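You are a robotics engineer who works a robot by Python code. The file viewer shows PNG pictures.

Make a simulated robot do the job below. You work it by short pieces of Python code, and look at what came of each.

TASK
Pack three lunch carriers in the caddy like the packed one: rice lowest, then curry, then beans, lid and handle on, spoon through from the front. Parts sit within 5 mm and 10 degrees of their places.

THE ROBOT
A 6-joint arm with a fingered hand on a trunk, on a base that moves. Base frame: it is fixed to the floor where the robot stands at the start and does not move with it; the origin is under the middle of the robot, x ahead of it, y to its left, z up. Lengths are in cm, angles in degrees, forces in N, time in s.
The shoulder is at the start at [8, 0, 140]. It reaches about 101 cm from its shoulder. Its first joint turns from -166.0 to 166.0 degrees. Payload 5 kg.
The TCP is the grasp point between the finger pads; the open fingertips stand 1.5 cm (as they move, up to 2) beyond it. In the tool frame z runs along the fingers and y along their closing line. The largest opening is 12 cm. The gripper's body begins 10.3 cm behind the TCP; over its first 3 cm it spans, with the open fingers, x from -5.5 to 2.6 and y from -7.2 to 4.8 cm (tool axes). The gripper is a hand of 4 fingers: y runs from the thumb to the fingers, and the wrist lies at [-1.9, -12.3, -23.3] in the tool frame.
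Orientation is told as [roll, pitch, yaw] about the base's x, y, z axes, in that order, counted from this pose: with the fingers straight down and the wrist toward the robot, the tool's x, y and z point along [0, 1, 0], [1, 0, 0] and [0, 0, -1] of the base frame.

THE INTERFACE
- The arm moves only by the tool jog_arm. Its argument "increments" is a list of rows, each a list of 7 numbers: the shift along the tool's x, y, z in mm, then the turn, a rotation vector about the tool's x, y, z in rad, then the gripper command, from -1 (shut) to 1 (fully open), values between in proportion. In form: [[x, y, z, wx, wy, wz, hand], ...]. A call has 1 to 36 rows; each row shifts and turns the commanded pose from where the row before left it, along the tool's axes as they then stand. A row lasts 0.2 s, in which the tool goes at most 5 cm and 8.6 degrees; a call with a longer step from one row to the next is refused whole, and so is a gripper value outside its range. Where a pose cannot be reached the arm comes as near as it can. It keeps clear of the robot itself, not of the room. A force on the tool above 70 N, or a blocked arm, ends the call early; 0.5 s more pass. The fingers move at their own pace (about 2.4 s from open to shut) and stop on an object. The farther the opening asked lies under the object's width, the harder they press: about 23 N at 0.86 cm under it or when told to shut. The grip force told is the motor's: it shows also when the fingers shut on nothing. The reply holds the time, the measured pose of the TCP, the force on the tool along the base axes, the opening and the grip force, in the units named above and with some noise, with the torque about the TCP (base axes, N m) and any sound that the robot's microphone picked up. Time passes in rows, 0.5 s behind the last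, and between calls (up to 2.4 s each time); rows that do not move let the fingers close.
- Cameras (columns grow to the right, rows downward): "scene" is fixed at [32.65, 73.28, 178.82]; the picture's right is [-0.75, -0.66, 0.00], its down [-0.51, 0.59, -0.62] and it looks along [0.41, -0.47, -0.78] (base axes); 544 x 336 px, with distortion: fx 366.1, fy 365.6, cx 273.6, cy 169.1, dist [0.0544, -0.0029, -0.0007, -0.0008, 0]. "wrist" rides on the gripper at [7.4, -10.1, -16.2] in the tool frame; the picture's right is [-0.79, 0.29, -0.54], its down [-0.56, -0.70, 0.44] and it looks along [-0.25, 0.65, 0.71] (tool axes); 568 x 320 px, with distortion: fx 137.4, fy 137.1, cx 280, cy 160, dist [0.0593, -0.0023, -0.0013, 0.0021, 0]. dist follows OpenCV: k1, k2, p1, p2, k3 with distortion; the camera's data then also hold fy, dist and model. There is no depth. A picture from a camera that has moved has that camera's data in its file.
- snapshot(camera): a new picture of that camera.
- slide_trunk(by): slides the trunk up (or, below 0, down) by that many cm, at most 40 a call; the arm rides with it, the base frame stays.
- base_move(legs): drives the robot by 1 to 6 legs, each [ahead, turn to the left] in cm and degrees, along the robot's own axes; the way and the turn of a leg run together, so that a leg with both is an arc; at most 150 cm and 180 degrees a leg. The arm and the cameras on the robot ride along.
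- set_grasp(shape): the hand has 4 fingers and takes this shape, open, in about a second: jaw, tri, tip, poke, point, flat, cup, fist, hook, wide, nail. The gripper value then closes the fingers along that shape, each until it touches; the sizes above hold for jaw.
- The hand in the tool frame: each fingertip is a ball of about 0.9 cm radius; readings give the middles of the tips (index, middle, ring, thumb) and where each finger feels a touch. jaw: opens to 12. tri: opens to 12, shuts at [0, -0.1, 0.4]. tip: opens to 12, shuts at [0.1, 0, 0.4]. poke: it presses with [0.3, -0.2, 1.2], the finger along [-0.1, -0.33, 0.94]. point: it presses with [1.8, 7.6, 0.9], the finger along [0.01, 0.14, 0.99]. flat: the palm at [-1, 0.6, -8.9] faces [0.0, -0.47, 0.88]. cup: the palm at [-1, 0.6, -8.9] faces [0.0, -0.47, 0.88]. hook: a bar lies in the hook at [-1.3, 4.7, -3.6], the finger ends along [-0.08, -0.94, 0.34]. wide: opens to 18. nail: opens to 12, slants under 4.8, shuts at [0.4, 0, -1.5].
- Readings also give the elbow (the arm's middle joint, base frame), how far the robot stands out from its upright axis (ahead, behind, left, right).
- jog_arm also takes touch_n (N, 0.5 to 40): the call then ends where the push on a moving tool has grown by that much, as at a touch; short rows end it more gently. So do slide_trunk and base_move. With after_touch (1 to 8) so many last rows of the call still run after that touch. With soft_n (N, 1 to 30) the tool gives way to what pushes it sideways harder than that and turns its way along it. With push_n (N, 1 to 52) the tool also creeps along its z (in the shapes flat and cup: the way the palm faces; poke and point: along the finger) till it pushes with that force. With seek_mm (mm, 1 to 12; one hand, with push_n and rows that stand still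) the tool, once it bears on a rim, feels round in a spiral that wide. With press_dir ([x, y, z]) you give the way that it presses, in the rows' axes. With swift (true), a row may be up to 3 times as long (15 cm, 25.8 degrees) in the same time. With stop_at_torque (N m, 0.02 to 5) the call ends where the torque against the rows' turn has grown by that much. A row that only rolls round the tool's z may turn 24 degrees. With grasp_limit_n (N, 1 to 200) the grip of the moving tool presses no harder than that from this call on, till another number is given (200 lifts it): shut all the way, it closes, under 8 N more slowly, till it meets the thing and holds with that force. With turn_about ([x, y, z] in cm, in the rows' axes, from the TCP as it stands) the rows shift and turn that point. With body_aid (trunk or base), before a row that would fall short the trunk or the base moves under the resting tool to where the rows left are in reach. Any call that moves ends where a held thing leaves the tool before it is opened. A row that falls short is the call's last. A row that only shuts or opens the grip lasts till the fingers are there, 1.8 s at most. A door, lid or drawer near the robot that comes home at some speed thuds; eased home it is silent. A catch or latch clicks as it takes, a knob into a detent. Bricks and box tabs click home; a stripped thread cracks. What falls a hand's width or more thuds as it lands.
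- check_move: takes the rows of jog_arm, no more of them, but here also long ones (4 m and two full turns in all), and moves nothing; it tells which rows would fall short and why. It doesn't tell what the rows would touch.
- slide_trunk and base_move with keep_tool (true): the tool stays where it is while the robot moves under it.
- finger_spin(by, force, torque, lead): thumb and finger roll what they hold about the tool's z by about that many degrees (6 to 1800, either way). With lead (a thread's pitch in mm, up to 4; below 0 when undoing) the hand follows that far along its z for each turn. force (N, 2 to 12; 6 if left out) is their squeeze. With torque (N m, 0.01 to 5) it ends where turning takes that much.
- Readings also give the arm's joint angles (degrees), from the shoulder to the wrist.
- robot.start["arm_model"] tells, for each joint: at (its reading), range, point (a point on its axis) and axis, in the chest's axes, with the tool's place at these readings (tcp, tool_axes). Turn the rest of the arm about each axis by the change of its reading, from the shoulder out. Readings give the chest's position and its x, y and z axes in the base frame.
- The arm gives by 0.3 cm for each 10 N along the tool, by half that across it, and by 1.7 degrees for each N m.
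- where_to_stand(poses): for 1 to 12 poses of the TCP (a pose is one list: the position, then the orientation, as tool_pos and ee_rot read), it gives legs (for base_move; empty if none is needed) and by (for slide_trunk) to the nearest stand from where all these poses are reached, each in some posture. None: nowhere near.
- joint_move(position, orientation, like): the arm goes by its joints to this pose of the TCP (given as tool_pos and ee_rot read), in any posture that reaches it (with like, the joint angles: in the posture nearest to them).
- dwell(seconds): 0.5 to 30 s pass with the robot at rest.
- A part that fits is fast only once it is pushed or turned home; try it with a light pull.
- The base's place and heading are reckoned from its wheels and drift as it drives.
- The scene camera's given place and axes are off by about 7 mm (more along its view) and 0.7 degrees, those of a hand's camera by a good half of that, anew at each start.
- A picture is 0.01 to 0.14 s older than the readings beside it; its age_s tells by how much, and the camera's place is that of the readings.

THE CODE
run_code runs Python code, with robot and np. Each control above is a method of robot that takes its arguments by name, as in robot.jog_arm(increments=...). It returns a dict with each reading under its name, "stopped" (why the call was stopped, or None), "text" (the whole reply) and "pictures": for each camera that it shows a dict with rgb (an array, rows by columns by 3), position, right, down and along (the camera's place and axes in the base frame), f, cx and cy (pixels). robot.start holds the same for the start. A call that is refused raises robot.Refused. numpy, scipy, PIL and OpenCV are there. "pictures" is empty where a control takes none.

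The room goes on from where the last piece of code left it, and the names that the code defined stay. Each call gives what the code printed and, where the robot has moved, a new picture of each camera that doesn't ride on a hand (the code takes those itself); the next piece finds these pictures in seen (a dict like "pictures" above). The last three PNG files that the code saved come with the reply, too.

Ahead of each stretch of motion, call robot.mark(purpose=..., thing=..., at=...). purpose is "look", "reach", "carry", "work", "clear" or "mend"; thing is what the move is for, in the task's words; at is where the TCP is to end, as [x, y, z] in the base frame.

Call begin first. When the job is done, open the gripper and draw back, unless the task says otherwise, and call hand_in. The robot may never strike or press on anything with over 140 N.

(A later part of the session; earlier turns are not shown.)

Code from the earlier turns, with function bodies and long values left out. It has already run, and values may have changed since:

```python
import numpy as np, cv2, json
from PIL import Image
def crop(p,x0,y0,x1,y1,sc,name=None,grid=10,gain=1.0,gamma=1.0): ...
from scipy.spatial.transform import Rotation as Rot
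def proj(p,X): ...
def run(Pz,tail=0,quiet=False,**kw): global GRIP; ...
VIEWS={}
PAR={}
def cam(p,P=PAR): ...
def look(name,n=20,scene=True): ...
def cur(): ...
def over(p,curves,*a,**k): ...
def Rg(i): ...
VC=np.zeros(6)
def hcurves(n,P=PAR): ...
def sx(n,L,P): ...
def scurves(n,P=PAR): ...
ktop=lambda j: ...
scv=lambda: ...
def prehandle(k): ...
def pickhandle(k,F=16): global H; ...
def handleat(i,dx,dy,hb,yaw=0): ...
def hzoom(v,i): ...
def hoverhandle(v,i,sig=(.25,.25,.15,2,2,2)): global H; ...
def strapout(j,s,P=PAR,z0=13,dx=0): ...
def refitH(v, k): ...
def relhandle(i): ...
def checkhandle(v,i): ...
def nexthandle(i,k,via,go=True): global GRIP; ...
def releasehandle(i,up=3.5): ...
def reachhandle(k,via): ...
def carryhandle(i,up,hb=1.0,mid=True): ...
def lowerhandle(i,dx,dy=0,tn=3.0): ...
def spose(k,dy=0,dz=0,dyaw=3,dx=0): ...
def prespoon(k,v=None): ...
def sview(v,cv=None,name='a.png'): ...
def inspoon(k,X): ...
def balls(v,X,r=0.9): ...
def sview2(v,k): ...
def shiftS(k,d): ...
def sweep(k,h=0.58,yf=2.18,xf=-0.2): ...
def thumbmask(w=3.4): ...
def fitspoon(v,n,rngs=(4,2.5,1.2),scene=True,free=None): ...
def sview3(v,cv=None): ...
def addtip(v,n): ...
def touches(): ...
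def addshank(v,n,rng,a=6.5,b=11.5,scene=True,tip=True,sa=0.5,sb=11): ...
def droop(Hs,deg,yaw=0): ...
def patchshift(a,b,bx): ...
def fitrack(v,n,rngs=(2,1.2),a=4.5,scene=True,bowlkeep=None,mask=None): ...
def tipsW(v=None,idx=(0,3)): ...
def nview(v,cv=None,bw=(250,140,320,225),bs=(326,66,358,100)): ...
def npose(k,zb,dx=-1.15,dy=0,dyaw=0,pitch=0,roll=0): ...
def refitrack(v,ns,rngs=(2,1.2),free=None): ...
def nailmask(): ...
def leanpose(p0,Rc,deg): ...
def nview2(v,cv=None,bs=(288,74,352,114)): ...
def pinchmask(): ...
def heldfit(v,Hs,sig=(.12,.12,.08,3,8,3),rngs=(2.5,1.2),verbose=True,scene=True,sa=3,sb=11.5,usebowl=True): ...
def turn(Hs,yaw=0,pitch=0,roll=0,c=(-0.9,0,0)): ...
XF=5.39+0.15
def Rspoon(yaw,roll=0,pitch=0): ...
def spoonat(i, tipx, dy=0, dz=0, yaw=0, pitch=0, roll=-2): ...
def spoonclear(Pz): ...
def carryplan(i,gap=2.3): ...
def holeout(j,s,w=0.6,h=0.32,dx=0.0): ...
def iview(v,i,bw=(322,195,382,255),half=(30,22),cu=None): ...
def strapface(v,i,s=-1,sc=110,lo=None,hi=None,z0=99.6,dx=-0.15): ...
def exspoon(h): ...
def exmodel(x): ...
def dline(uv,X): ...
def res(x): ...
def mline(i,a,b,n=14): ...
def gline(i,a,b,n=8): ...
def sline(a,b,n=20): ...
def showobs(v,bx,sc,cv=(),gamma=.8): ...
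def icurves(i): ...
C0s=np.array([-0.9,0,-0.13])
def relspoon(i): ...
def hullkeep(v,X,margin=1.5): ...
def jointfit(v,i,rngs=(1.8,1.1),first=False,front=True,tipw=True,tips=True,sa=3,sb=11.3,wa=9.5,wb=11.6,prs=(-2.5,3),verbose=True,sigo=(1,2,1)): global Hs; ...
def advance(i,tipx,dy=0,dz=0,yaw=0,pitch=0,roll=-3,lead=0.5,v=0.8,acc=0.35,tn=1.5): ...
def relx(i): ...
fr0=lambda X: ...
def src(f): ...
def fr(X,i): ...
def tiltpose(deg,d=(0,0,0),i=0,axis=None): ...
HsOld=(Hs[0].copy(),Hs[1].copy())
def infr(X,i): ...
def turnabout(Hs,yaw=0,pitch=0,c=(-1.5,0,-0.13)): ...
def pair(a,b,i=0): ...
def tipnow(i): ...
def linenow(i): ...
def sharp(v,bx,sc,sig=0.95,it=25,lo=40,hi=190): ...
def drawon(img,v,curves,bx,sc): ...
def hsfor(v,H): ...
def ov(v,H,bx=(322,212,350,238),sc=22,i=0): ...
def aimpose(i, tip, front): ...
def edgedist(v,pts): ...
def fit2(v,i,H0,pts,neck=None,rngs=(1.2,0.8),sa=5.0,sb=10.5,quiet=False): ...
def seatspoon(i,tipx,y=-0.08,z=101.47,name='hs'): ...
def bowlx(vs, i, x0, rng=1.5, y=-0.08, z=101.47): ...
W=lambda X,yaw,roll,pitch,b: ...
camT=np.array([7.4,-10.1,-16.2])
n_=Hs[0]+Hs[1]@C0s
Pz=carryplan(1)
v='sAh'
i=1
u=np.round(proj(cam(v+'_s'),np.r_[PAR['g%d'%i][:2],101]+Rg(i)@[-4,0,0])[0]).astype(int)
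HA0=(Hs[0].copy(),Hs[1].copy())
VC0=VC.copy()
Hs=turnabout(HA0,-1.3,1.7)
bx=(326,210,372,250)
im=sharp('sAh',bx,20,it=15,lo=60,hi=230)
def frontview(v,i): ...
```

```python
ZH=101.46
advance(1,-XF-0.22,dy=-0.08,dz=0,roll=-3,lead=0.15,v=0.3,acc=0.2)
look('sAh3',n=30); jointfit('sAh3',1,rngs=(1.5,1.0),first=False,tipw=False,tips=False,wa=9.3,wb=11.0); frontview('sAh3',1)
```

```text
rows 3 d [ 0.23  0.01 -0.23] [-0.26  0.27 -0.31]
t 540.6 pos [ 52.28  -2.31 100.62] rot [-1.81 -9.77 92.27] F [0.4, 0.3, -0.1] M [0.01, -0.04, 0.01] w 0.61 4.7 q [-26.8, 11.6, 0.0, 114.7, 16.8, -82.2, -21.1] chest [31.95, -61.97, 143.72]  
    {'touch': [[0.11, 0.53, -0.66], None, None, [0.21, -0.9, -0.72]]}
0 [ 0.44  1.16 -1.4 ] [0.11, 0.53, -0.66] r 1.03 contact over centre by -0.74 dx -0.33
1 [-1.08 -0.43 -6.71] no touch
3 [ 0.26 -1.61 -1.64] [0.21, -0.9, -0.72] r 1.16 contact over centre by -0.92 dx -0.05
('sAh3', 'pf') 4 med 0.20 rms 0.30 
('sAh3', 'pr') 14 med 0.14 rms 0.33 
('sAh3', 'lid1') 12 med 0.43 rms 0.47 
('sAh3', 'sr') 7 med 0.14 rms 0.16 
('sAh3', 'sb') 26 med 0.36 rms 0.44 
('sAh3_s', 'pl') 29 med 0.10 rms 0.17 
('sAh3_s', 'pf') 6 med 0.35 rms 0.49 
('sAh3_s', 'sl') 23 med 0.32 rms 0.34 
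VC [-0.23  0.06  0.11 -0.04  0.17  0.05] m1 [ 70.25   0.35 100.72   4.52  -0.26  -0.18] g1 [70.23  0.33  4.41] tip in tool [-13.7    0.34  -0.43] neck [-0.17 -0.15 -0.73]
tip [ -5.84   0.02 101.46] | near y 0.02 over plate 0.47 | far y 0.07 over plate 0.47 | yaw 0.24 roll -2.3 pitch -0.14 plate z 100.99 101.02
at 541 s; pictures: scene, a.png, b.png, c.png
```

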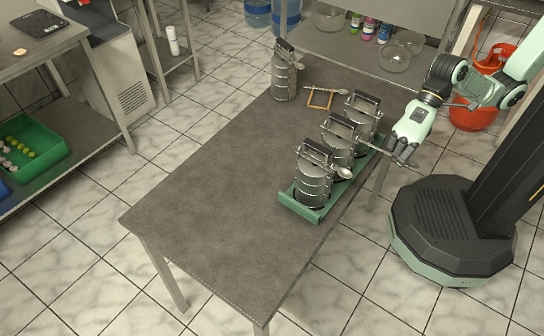

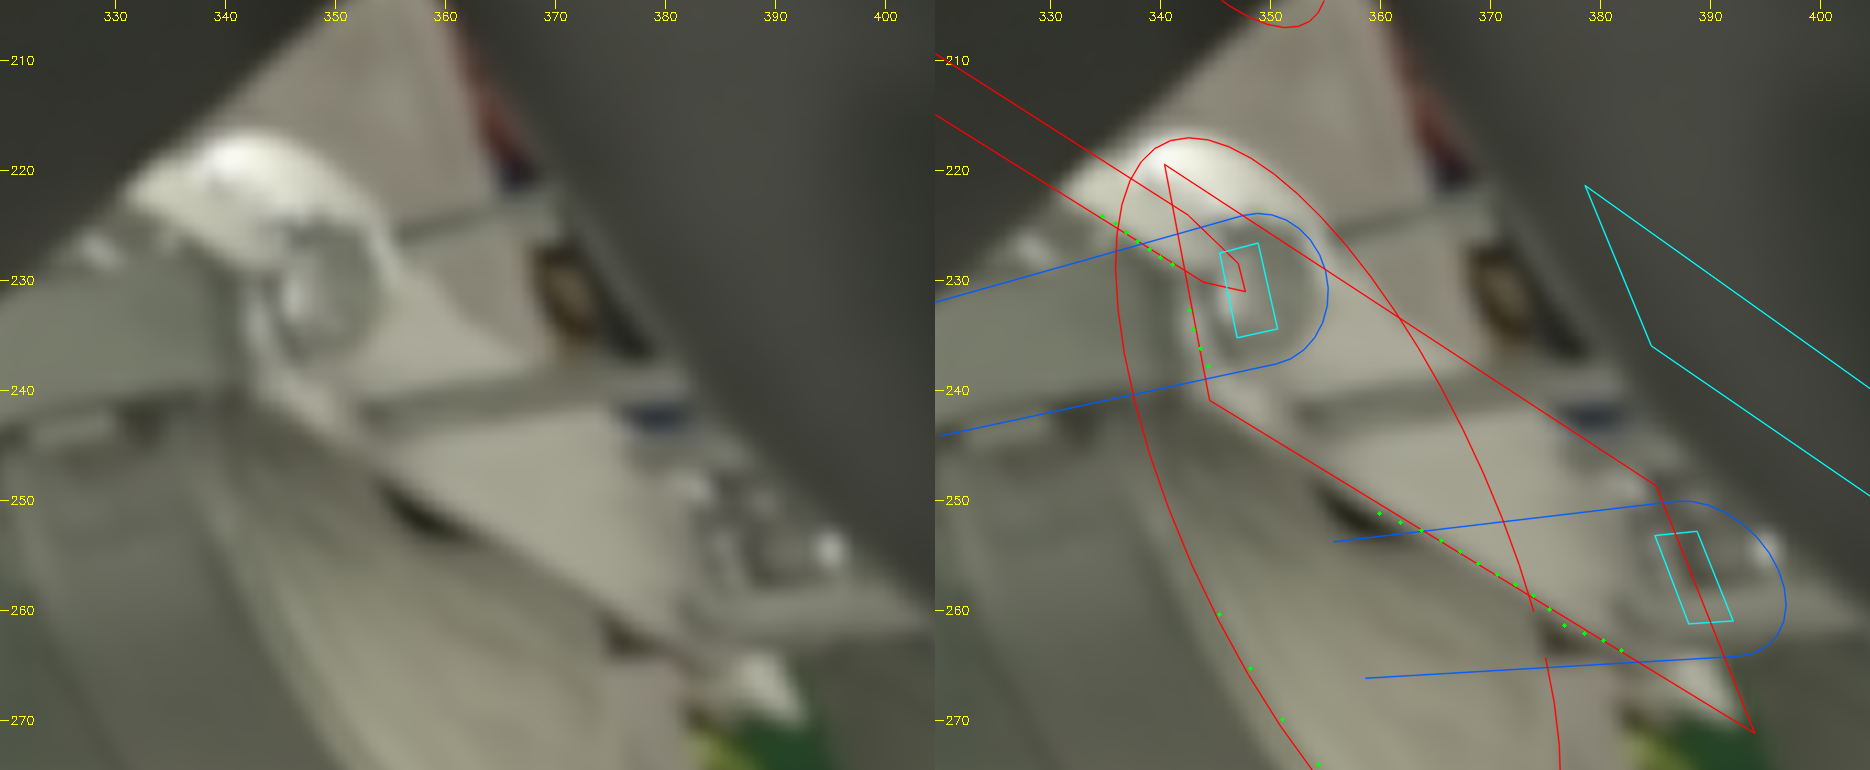

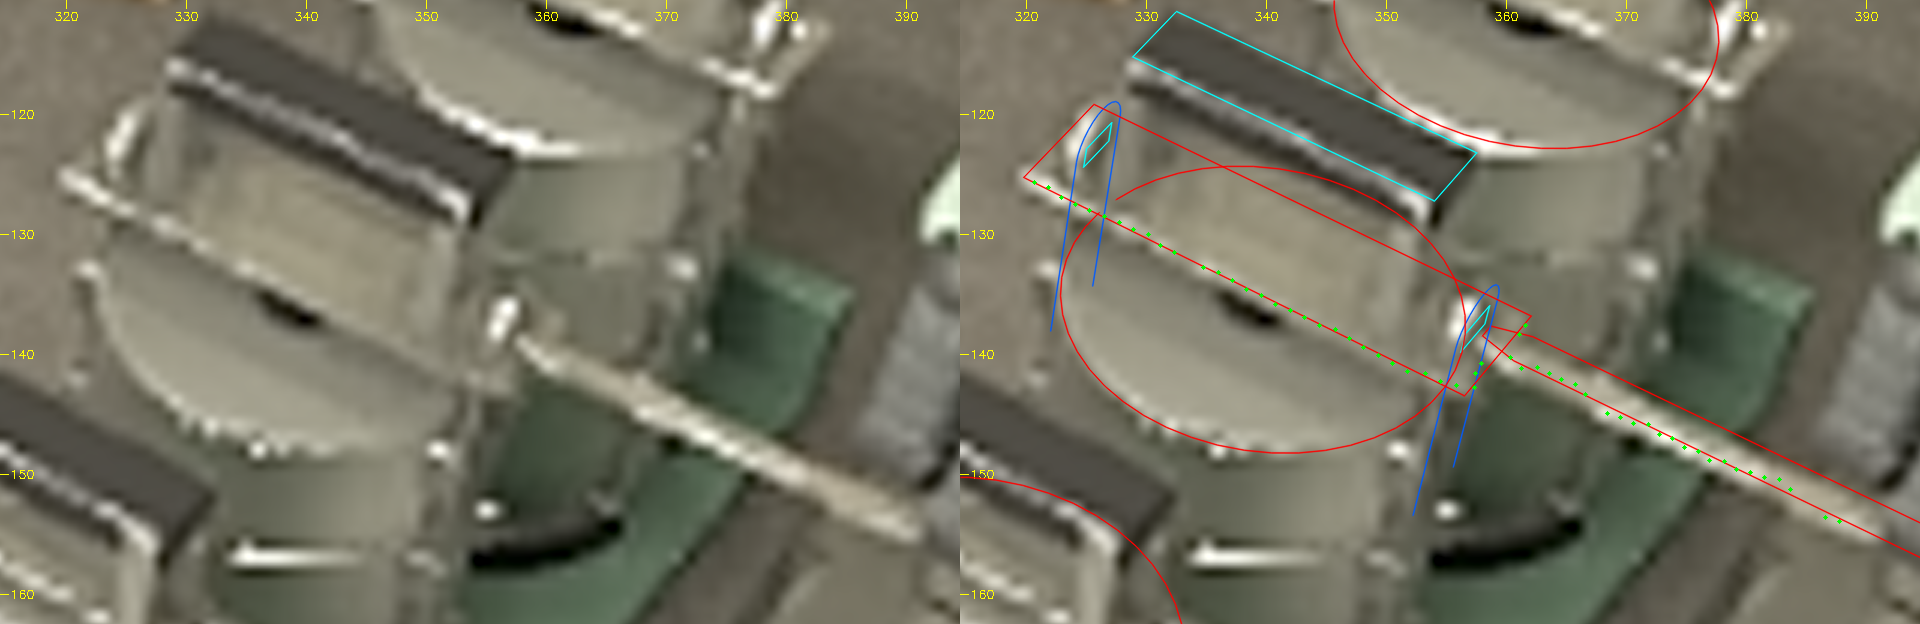

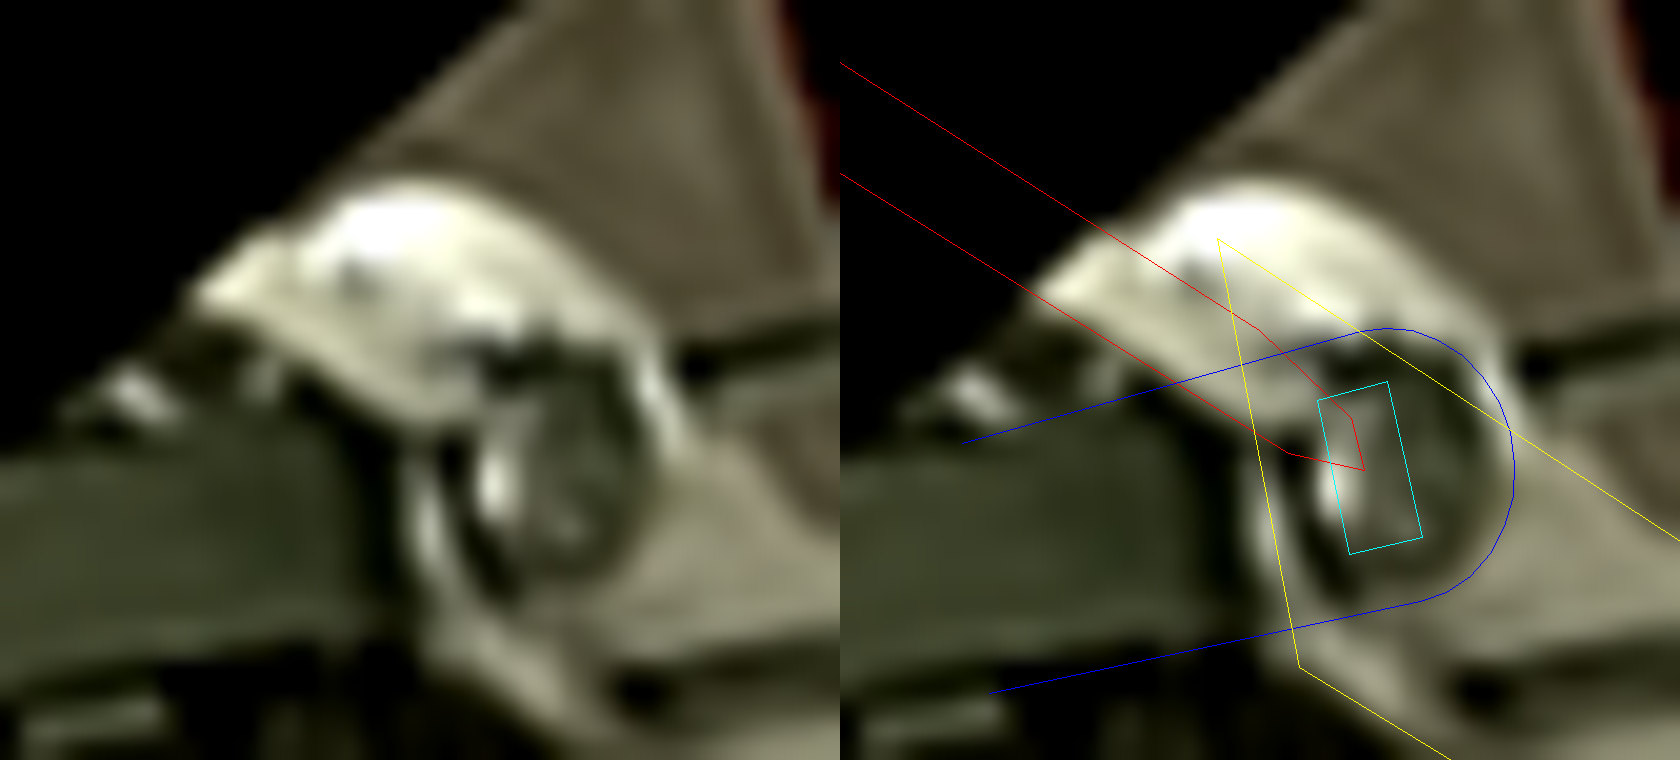

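```python
from scipy.ndimage import map_coordinates
def sprofile(vs,a,b,show=True):
    p=cam(vs); g=VIEWS[vs]['rgb'].astype(float)[...,0]; xs=np.linspace(a,b,40); d=PAR['sd'][1]
    C=proj(p,sx('hs',np.c_[xs,0*xs,0*xs],PAR)); t=C[-1]-C[0]; t/=np.linalg.norm(t); n=np.array([t[1],-t[0]]); n*=np.sign(n[1])
    off=lambda y,z:np.mean((proj(p,sx('hs',np.c_[xs,0*xs+y,0*xs+z],PAR))-C)@n)
    s=np.arange(-4.5,4.6,0.5); pr=np.array([map_coordinates(g,(C+q*n)[:,::-1].T,order=3).mean() for q in s])
    print(vs,'right top %.2f left top %.2f left bottom %.2f'%(off(-d,0),off(d,0),off(d,-0.26))); print(np.c_[s,pr].T.round(1).tolist()[1])
    bg=np.interp(s,[s[1],s[-2]],[pr[:3].mean(),pr[-3:].mean()]); w=pr-bg; h=w.max()/2; k=np.where(w>h)[0]
    lo=np.interp(h,w[k[0]-1:k[0]+1],s[k[0]-1:k[0]+1]); hi=np.interp(h,w[k[-1]:k[-1]+2][::-1],s[k[-1]:k[-1]+2][::-1]); print('half-height edges %.2f %.2f'%(lo,hi))
hsfor('sAh3',Hs); sprofile('sAh3_s',6.3,9.3); sprofile('sAh3_s',9.3,11)
hsfor('sAh',Hs); sprofile('sAh_s',8,11)
hsfor('sBh2',HsOld); sprofile('sBh2_s',6.3,9.3)
hsfor('sBi1',HsOld); sprofile('sBi1_s',4,7)
```

```text
sAh3_s right top -1.26 left top 1.27 left bottom 1.88
[52.3, 52.3, 52.3, 52.7, 53.1, 49.9, 46.6, 62.1, 101.0, 136.3, 160.5, 193.2, 209.5, 164.0, 88.0, 47.4, 47.8, 57.3, 59.7]
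half-height edges -0.07 2.21
sAh3_s right top -1.25 left top 1.26 left bottom 1.87
[80.1, 79.5, 83.1, 88.4, 88.5, 83.8, 82.4, 93.3, 116.7, 141.9, 157.2, 159.1, 147.6, 118.8, 81.2, 56.9, 52.6, 56.5, 59.0]
half-height edges -0.50 2.14
sAh_s right top -1.37 left top 1.37 left bottom 1.92
[52.0, 52.4, 52.7, 52.2, 48.4, 43.1, 55.0, 96.5, 138.1, 149.6, 159.8, 193.6, 196.8, 130.6, 58.5, 38.9, 49.1, 56.5, 57.9]
half-height edges -0.66 2.04
sBh2_s right top -1.48 left top 1.49 left bottom 2.03
[75.5, 65.9, 57.8, 56.7, 59.0, 59.9, 58.0, 60.4, 82.7, 121.7, 148.1, 153.7, 166.0, 186.2, 169.5, 104.9, 49.0, 39.2, 48.8]
half-height edges 0.04 2.91
sBi1_s right top -1.48 left top 1.48 left bottom 2.03
[90.2, 83.2, 69.6, 62.3, 62.7, 60.5, 53.5, 58.6, 88.8, 125.1, 144.4, 161.8, 186.0, 177.8, 121.1, 64.5, 44.8, 48.2, 53.7]
half-height edges 0.08 2.52
at 541 s; pictures: none, as the robot has not moved
```

```python
hsfor('sAh3',Hs)
advance(1,-3.2,dy=-0.1,dz=0.03,roll=-3,lead=0.15,v=0.45,acc=0.12)
look('sAi1',n=30); jointfit('sAi1',1,rngs=(1.5,1.0),first=False,front=False,tipw=False,tips=False,sa=3,sb=9,wa=9.3,wb=9.9,sigo=(0.7,1,0.7)); frontview('sAi1',1)
```

```text
rows 11 d [2.63 0.11 0.06] [-0.67  0.09 -0.24]
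t 542.0 pos [ 52.45  -2.34 100.66] rot [-1.66 -9.06 92.19] F [0.7, -0.6, 0.6] M [-0.02, 0.05, 0.02] w 0.61 4.9 q [-26.6, 12.1, 0.0, 114.5, 16.7, -83.2, -21.1] chest [31.95, -61.96, 143.72] STOP stopped in row 4: the force on the tool changed by as much as was asked; the commanded pose now lies on the row's line, as far along as the tool got
    {'touch': [[0.23, 0.51, -0.65], None, None, [0.26, -0.95, -0.75]], 'stopped in row 4': "the force on the tool changed by as much as was asked; the commanded pose now lies on the row's line, as far along as the tool got"}
0 [ 0.44  1.16 -1.4 ] [0.23, 0.51, -0.65] r 1.01 contact over centre by -0.75 dx -0.21
1 [-1.08 -0.43 -6.71] no touch
3 [ 0.26 -1.61 -1.64] [0.26, -0.95, -0.75] r 1.11 contact over centre by -0.89 dx 0.00
('sAi1', 'pr') 14 med 0.30 rms 0.35 
('sAi1', 'lid1') 10 med 0.59 rms 0.60 
('sAi1', 'sr') 6 med 0.00 rms 0.00 
('sAi1', 'sb') 27 med 0.22 rms 0.32 
('sAi1_s', 'pl') 27 med 0.10 rms 0.14 
('sAi1_s', 'sl') 23 med 0.30 rms 0.40 
VC [-0.18  0.02  0.1  -0.05  0.11  0.02] m1 [ 70.25   0.35 100.72   4.52  -0.26  -0.18] g1 [70.23  0.33  4.41] tip in tool [-13.71   0.34  -0.43] neck [-0.18 -0.16 -0.71]
tip [ -5.6   -0.08 101.46] | near y -0.08 over plate 0.48 | far y -0.05 over plate 0.47 | yaw 0.16 roll -3.2 pitch -0.13 plate z 100.99 101.02
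at 542 s; pictures: scene, a.png, b.png, c.png
```

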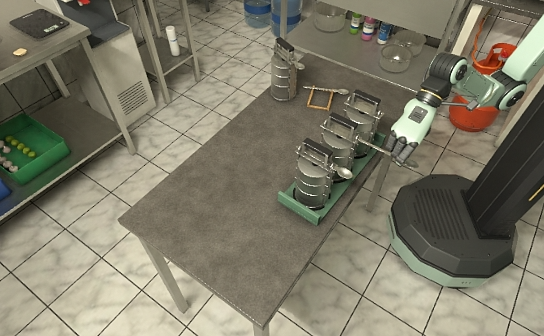

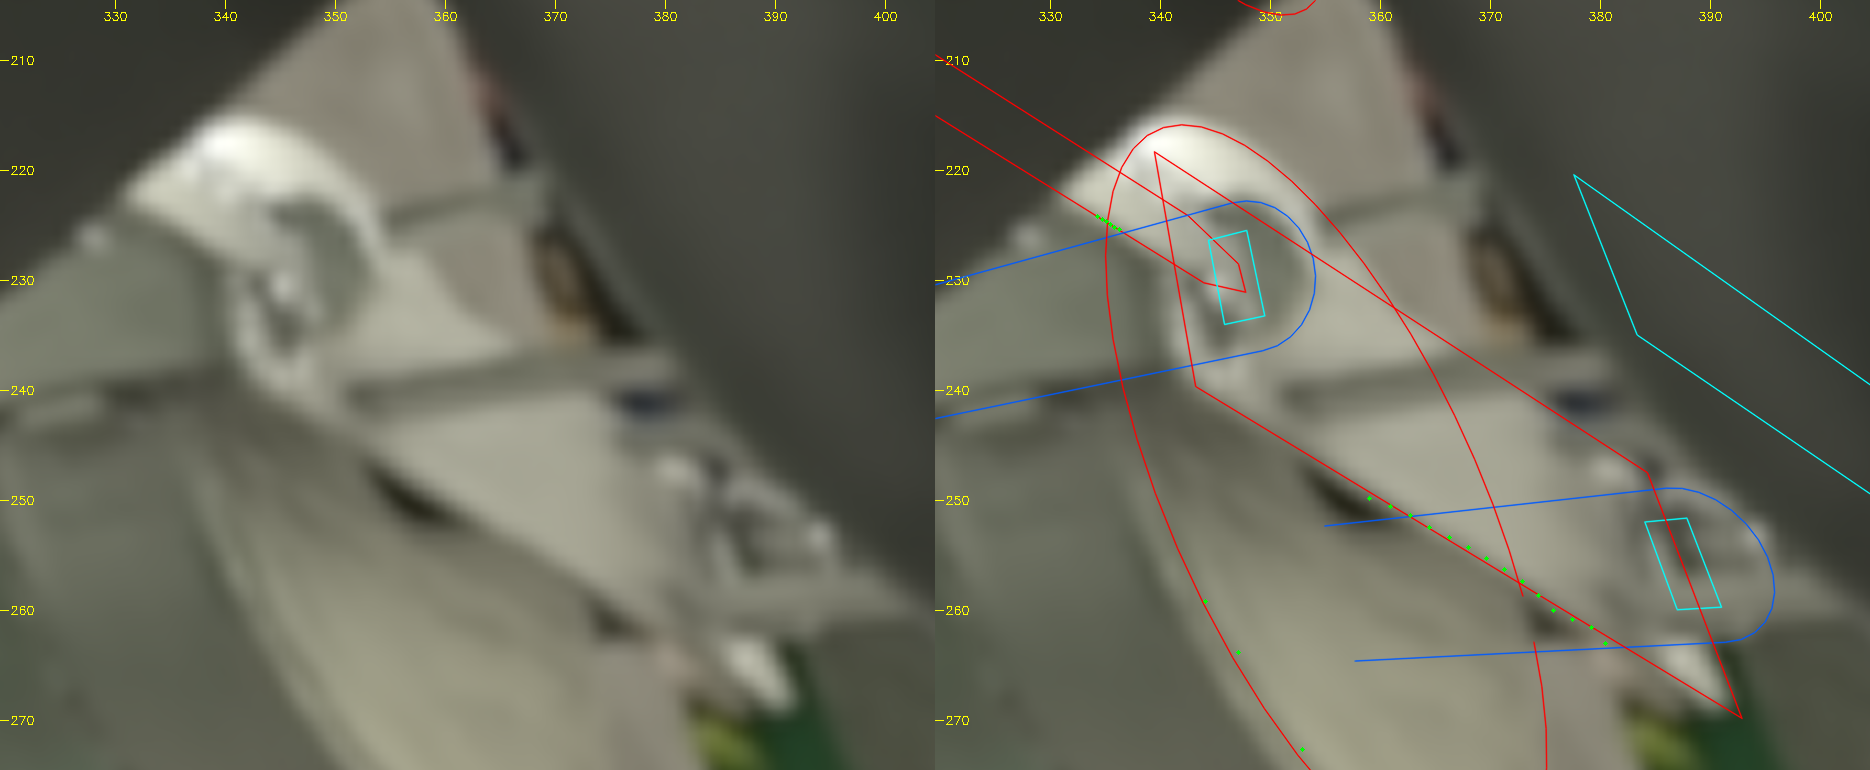

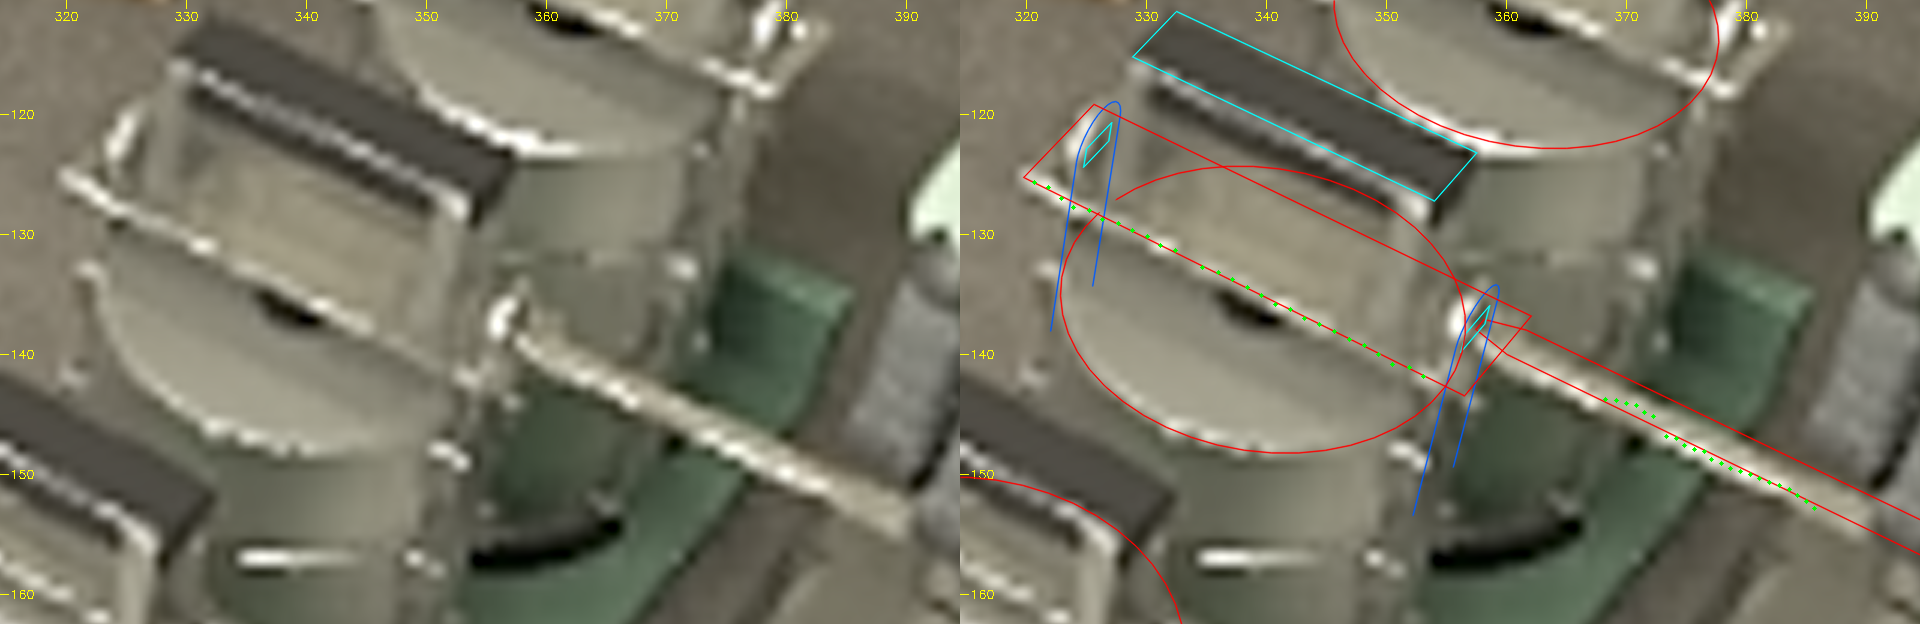

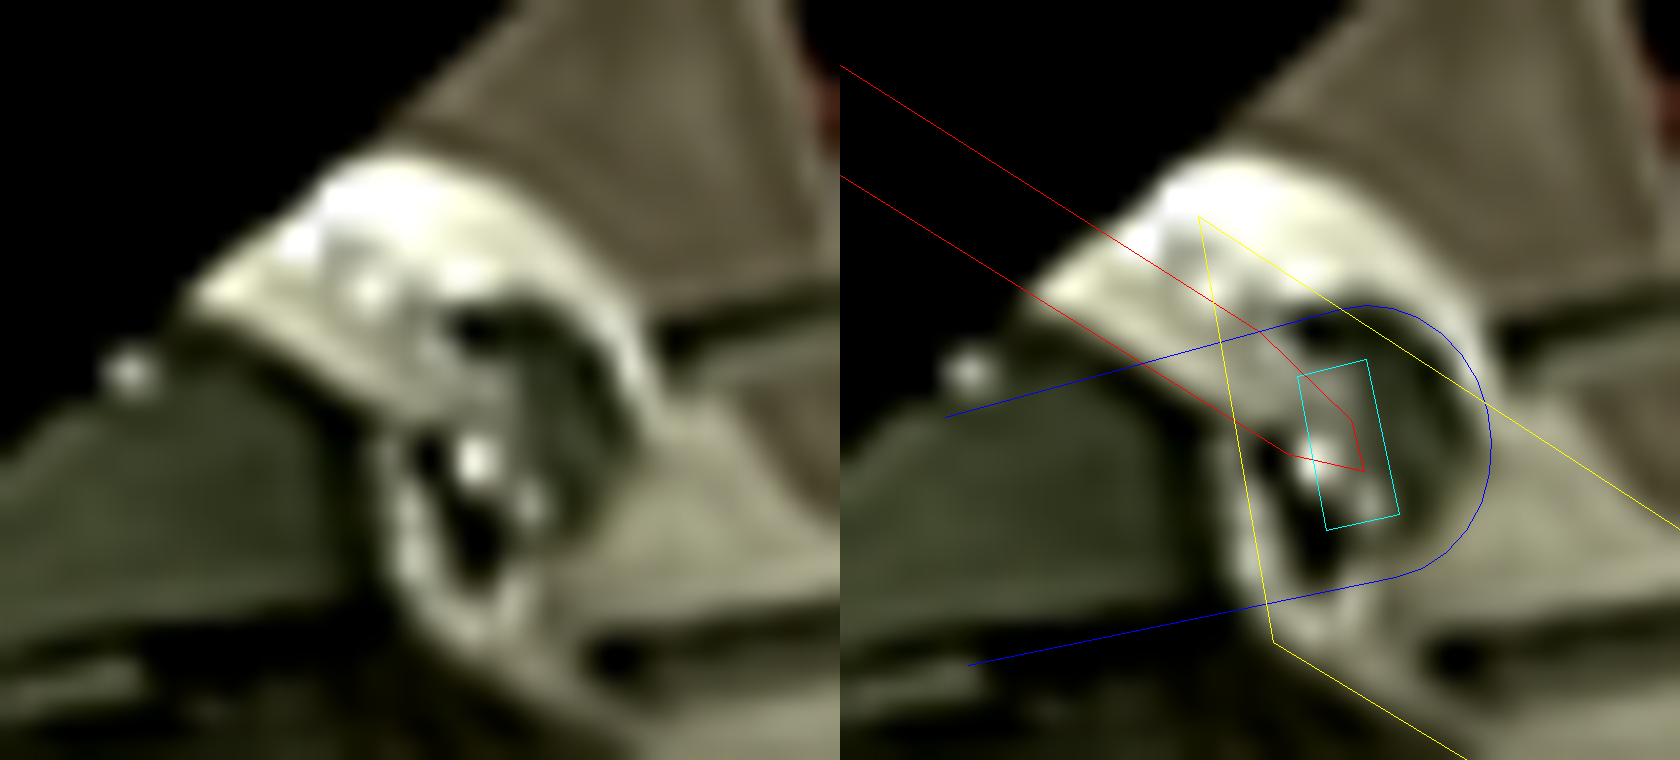

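```python
linenow(1)
p0,Rc=cur(); pa,Ra=tiltpose(0,(-0.25,0,0),i=1); pb,Rb=spoonat(1,-5.92,dy=-0.25,dz=0.08,roll=-2.5,yaw=-0.3); pc,_=spoonat(1,-5.74,dy=-0.25,dz=0.08,roll=-2.5,yaw=-0.3)
print(pb-p0,np.degrees(Rot.from_matrix(Rb@Rc.T).as_rotvec()))
robot.mark(purpose='mend',thing='spoon',at=pc.round(1).tolist())
r=run([(p0,Rc,-1),(pa,Ra,-1),(pb,Rb,-1),(pc,Rb,-1)],tail=2); linenow(1)
look('sAi2',n=30); jointfit('sAi2',1,rngs=(1.5,1.0),first=False,tipw=False,tips=False,sa=3,sb=11,wa=9.3,wb=10.6,sigo=(0.7,1,0.7)); frontview('sAi2',1)
sprofile('sAi2_s',6.3,11)
```

```text
tip [ -5.6   -0.08 101.46] front hole [ -5.39  -0.08 101.47] rear hole [  5.39  -0.05 101.49]
[-0.31 -0.08  0.11] [ 0.67  0.17 -0.45]
t 543.1 pos [ 52.36  -2.55 100.82] rot [-1.37 -9.48 91.7 ] F [-0.6, 0.1, -1.2] M [0.0, 0.01, -0.01] w 0.61 4.8 q [-26.6, 11.8, 0.0, 115.0, 16.7, -83.0, -20.4] chest [31.95, -61.95, 143.72]  
    {'mean force': [0.19, -0.19, -0.05], 'touch': [[0.22, 0.57, -0.72], None, None, [0.32, -0.96, -0.7]]}
tip [ -5.72  -0.39 101.56] front hole [ -5.39  -0.39 101.56] rear hole [  5.39  -0.44 101.53]
('sAi2', 'pf') 3 med 0.02 rms 0.22 
('sAi2', 'gl') 3 med 0.46 rms 0.53 
('sAi2', 'pr') 13 med 0.19 rms 0.37 
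('sAi2', 'lid1') 10 med 0.40 rms 0.51 
('sAi2', 'sr') 7 med 0.04 rms 0.06 
('sAi2', 'sb') 25 med 0.24 rms 0.35 
('sAi2_s', 'pl') 27 med 0.10 rms 0.14 
('sAi2_s', 'pf') 6 med 0.45 rms 0.52 
('sAi2_s', 'sl') 24 med 0.30 rms 0.42 
VC [-0.13  0.09  0.06 -0.04  0.09  0.07] m1 [ 70.25   0.35 100.72   4.52  -0.26  -0.18] g1 [70.23  0.33  4.41] tip in tool [-13.71   0.36  -0.37] neck [-0.18 -0.16 -0.7 ]
tip [ -5.66  -0.27 101.48] | near y -0.27 over plate 0.49 | far y -0.29 over plate 0.40 | yaw -0.09 roll -2.9 pitch 0.30 plate z 100.99 101.02
sAi2_s right top -1.27 left top 1.27 left bottom 1.88
[63.9, 63.6, 62.4, 63.2, 65.0, 62.8, 58.2, 67.8, 100.1, 135.3, 156.0, 174.1, 185.0, 154.8, 93.2, 53.1, 50.1, 57.1, 58.5]
half-height edges -0.17 2.28
at 543 s; pictures: scene, a.png, b.png, c.png
```

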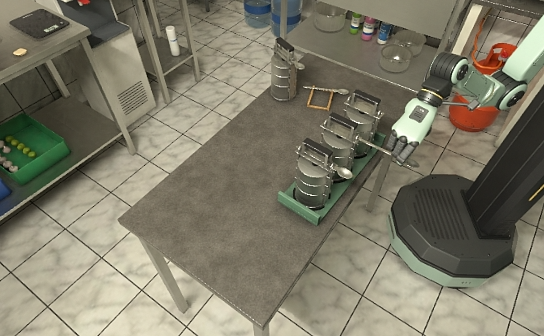

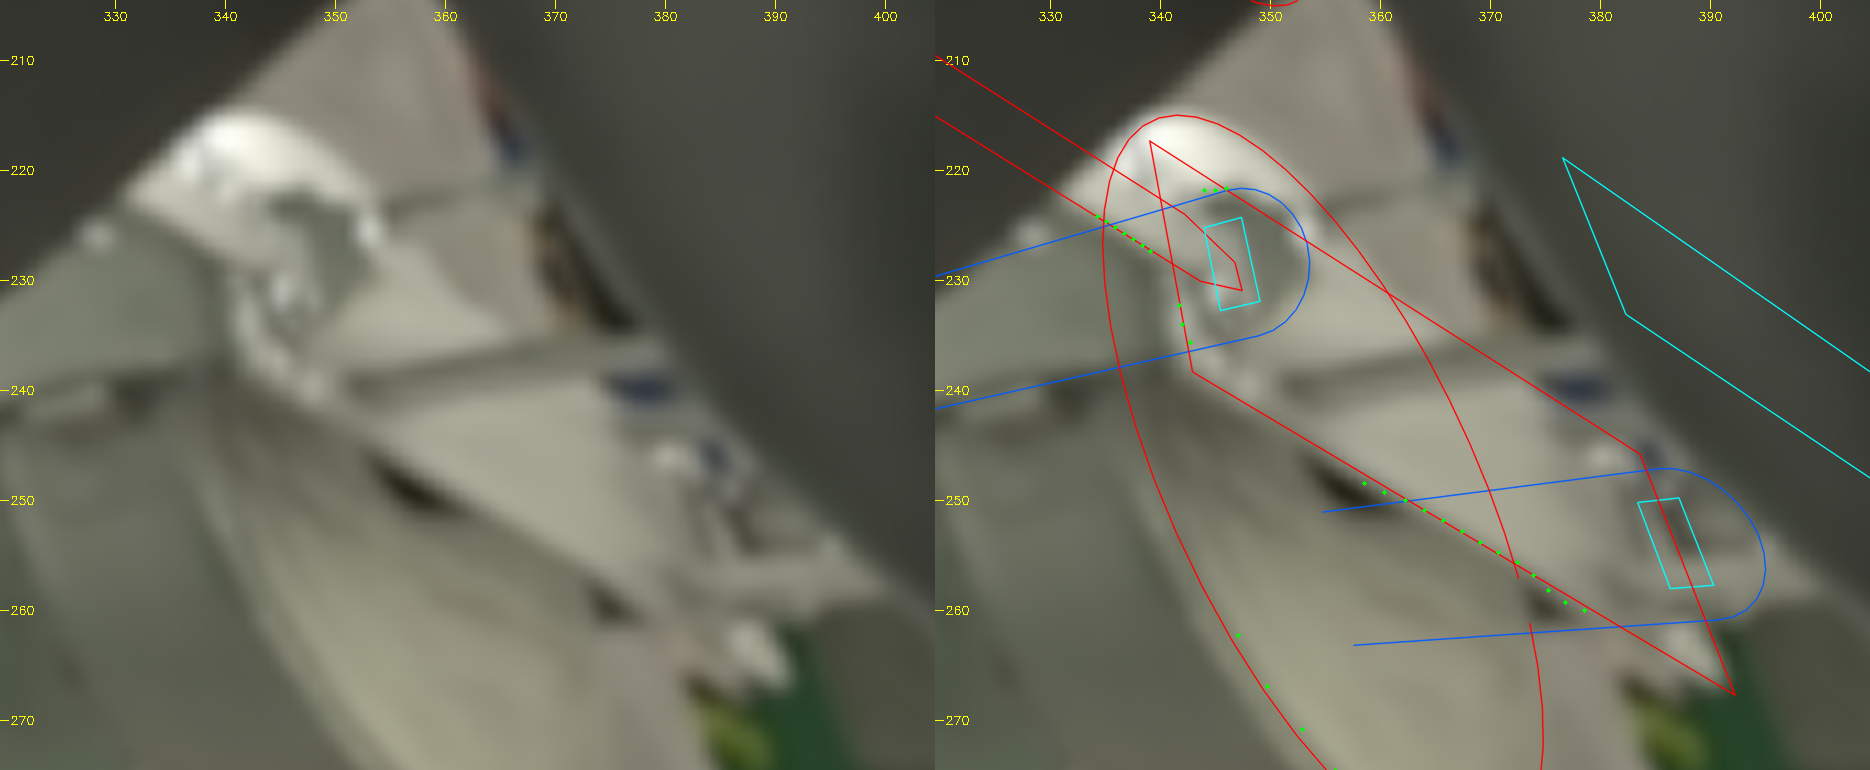

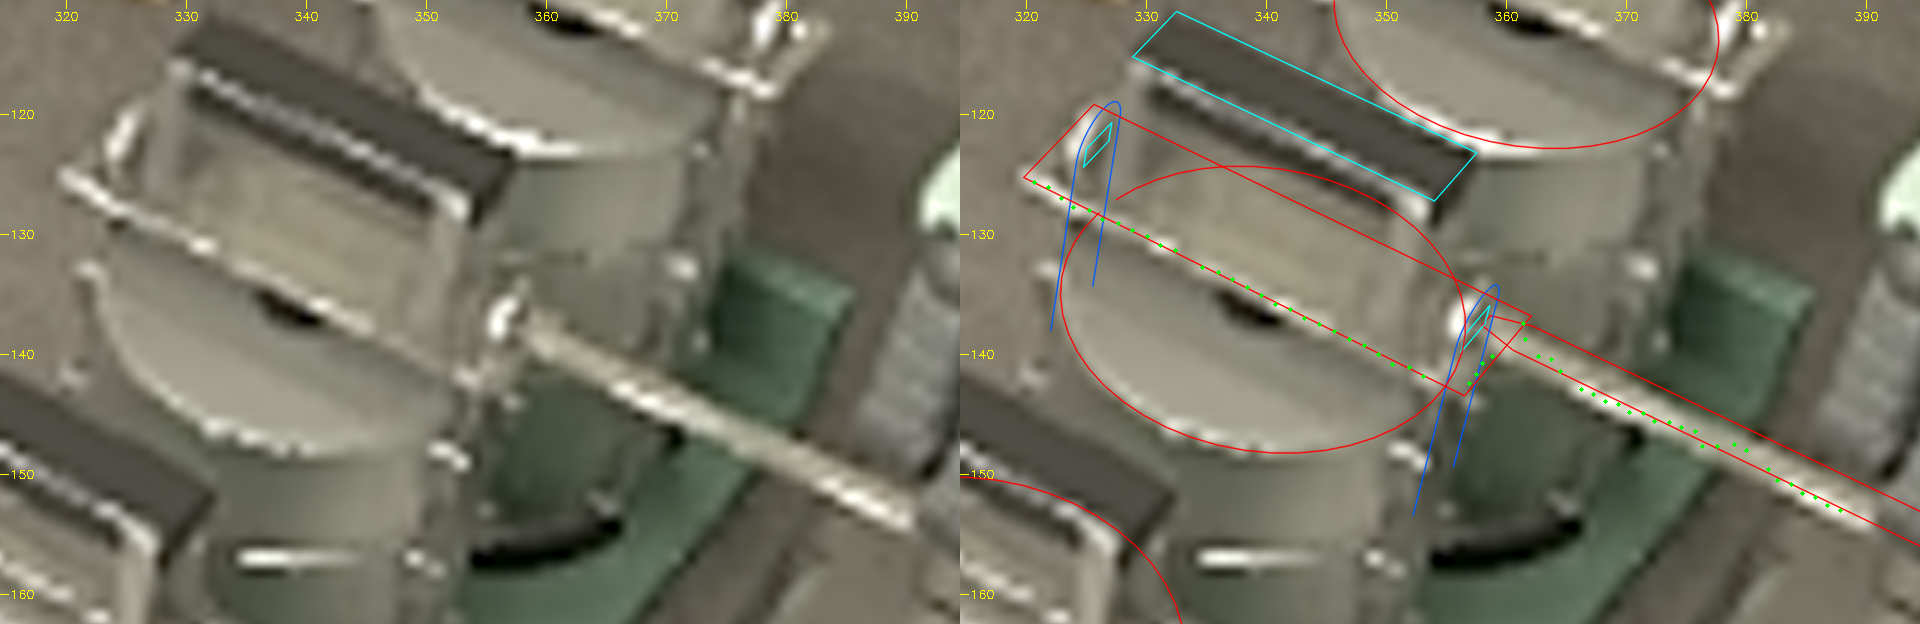

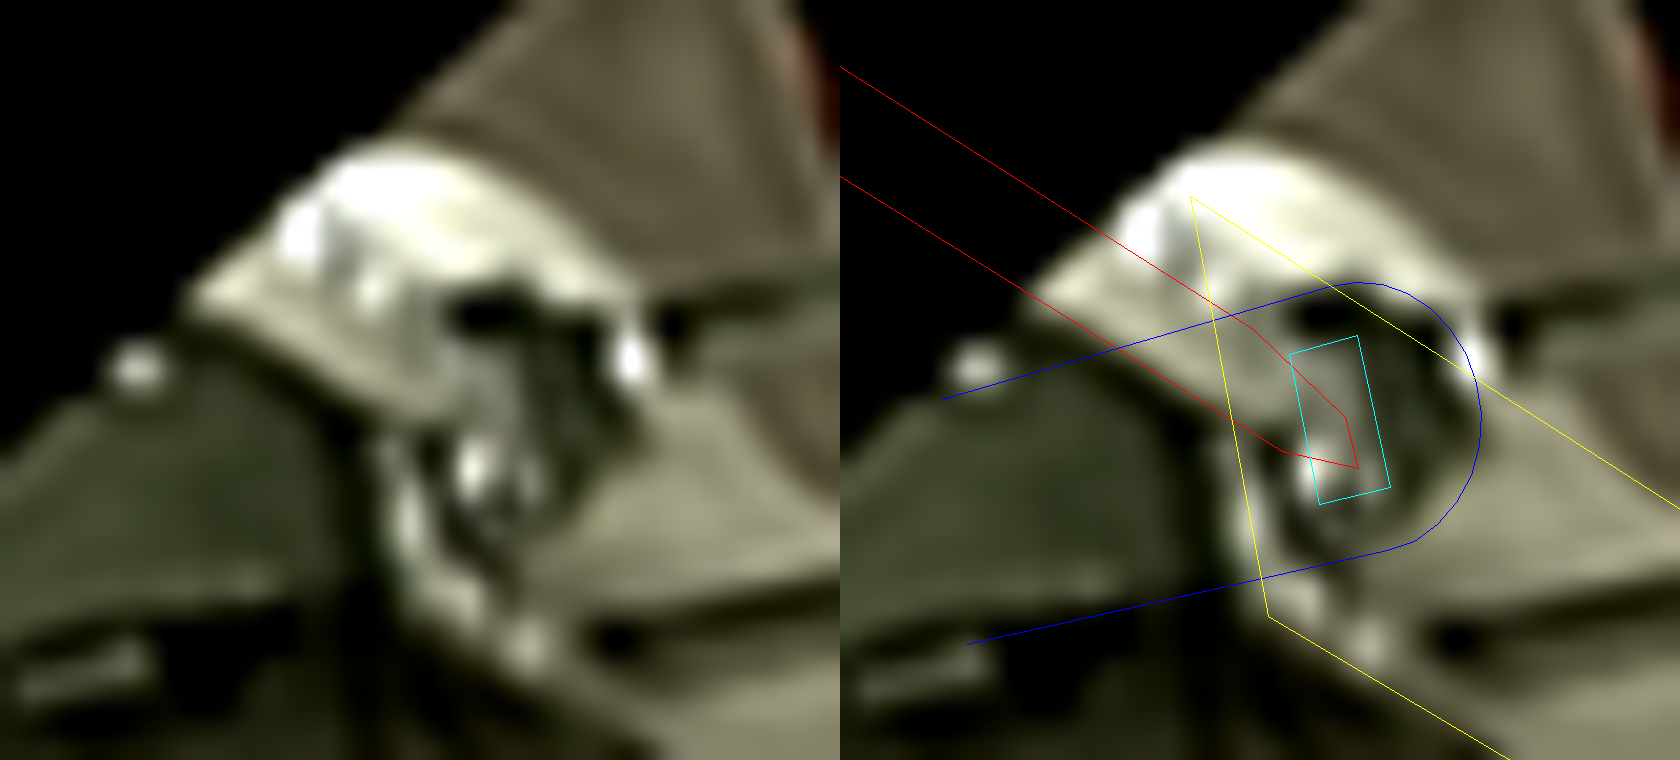

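```python
p0,Rc=cur(); pa,Ra=spoonat(1,-5.68,dy=-0.17,dz=0.16,roll=-2.5,yaw=0); pb,Rb=spoonat(1,-3.6,dy=-0.15,dz=0.15,roll=-2.5,yaw=0)
print(pa-p0,np.degrees(Rot.from_matrix(Ra@Rc.T).as_rotvec()))
robot.mark(purpose='carry',thing='spoon',at=spoonat(1,7.1)[0].round(1).tolist())
s_=np.array([0,0.1,0.25,0.45,0.7,1.0,1.35,1.7,1.95,2.08])/2.08
Pz=[(p0,Rc,-1),(pa,Ra,-1)]+[(pa+(pb-pa)*f,Rb,-1) for f in s_]
r=run(Pz,tail=2,touch_n=1.5); linenow(1)
look('sAi3',n=30); jointfit('sAi3',1,rngs=(1.5,1.0),first=False,front=False,tipw=False,tips=False,sa=3,sb=9,wa=9.3,wb=9.9,sigo=(0.7,1,0.7)); frontview('sAi3',1)
```

```text
[-0.02  0.08  0.07] [ 0.41 -0.28  0.09]
t 545.9 pos [ 54.37  -2.21 100.98] rot [-1.75 -9.77 91.77] F [-0.5, -0.1, -1.4] M [-0.01, 0.02, 0.01] w 0.61 4.7 q [-24.3, 13.0, 0.0, 113.3, 18.2, -82.8, -22.6] chest [31.95, -61.97, 143.72]  
    {'mean force': [-0.01, -0.06, -0.34], 'touch': [[0.21, 0.65, -0.69], None, None, [0.27, -0.94, -0.67]]}
tip [ -3.64  -0.08 101.73] front hole [ -5.39  -0.08 101.72] rear hole [  5.39  -0.1  101.74]
('sAi3', 'pr') 13 med 0.16 rms 0.22 
('sAi3', 'lid1') 6 med 0.40 rms 0.47 
('sAi3', 'sr') 7 med 0.05 rms 0.06 
('sAi3', 'sb') 28 med 0.28 rms 0.40 
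('sAi3_s', 'pl') 28 med 0.10 rms 0.18 
('sAi3_s', 'sl') 25 med 0.32 rms 0.46 
VC [-0.12  0.08  0.06 -0.04  0.09  0.06] m1 [ 70.25   0.35 100.72   4.52  -0.26  -0.18] g1 [70.23  0.33  4.41] tip in tool [-13.71   0.32  -0.32] neck [-0.18 -0.17 -0.69]
tip [ -3.63  -0.14 101.67] | near y -0.13 over plate 0.68 | far y -0.17 over plate 0.63 | yaw -0.23 roll -2.9 pitch 0.10 plate z 100.99 101.02
at 546 s; pictures: scene, a.png, b.png, c.png
```

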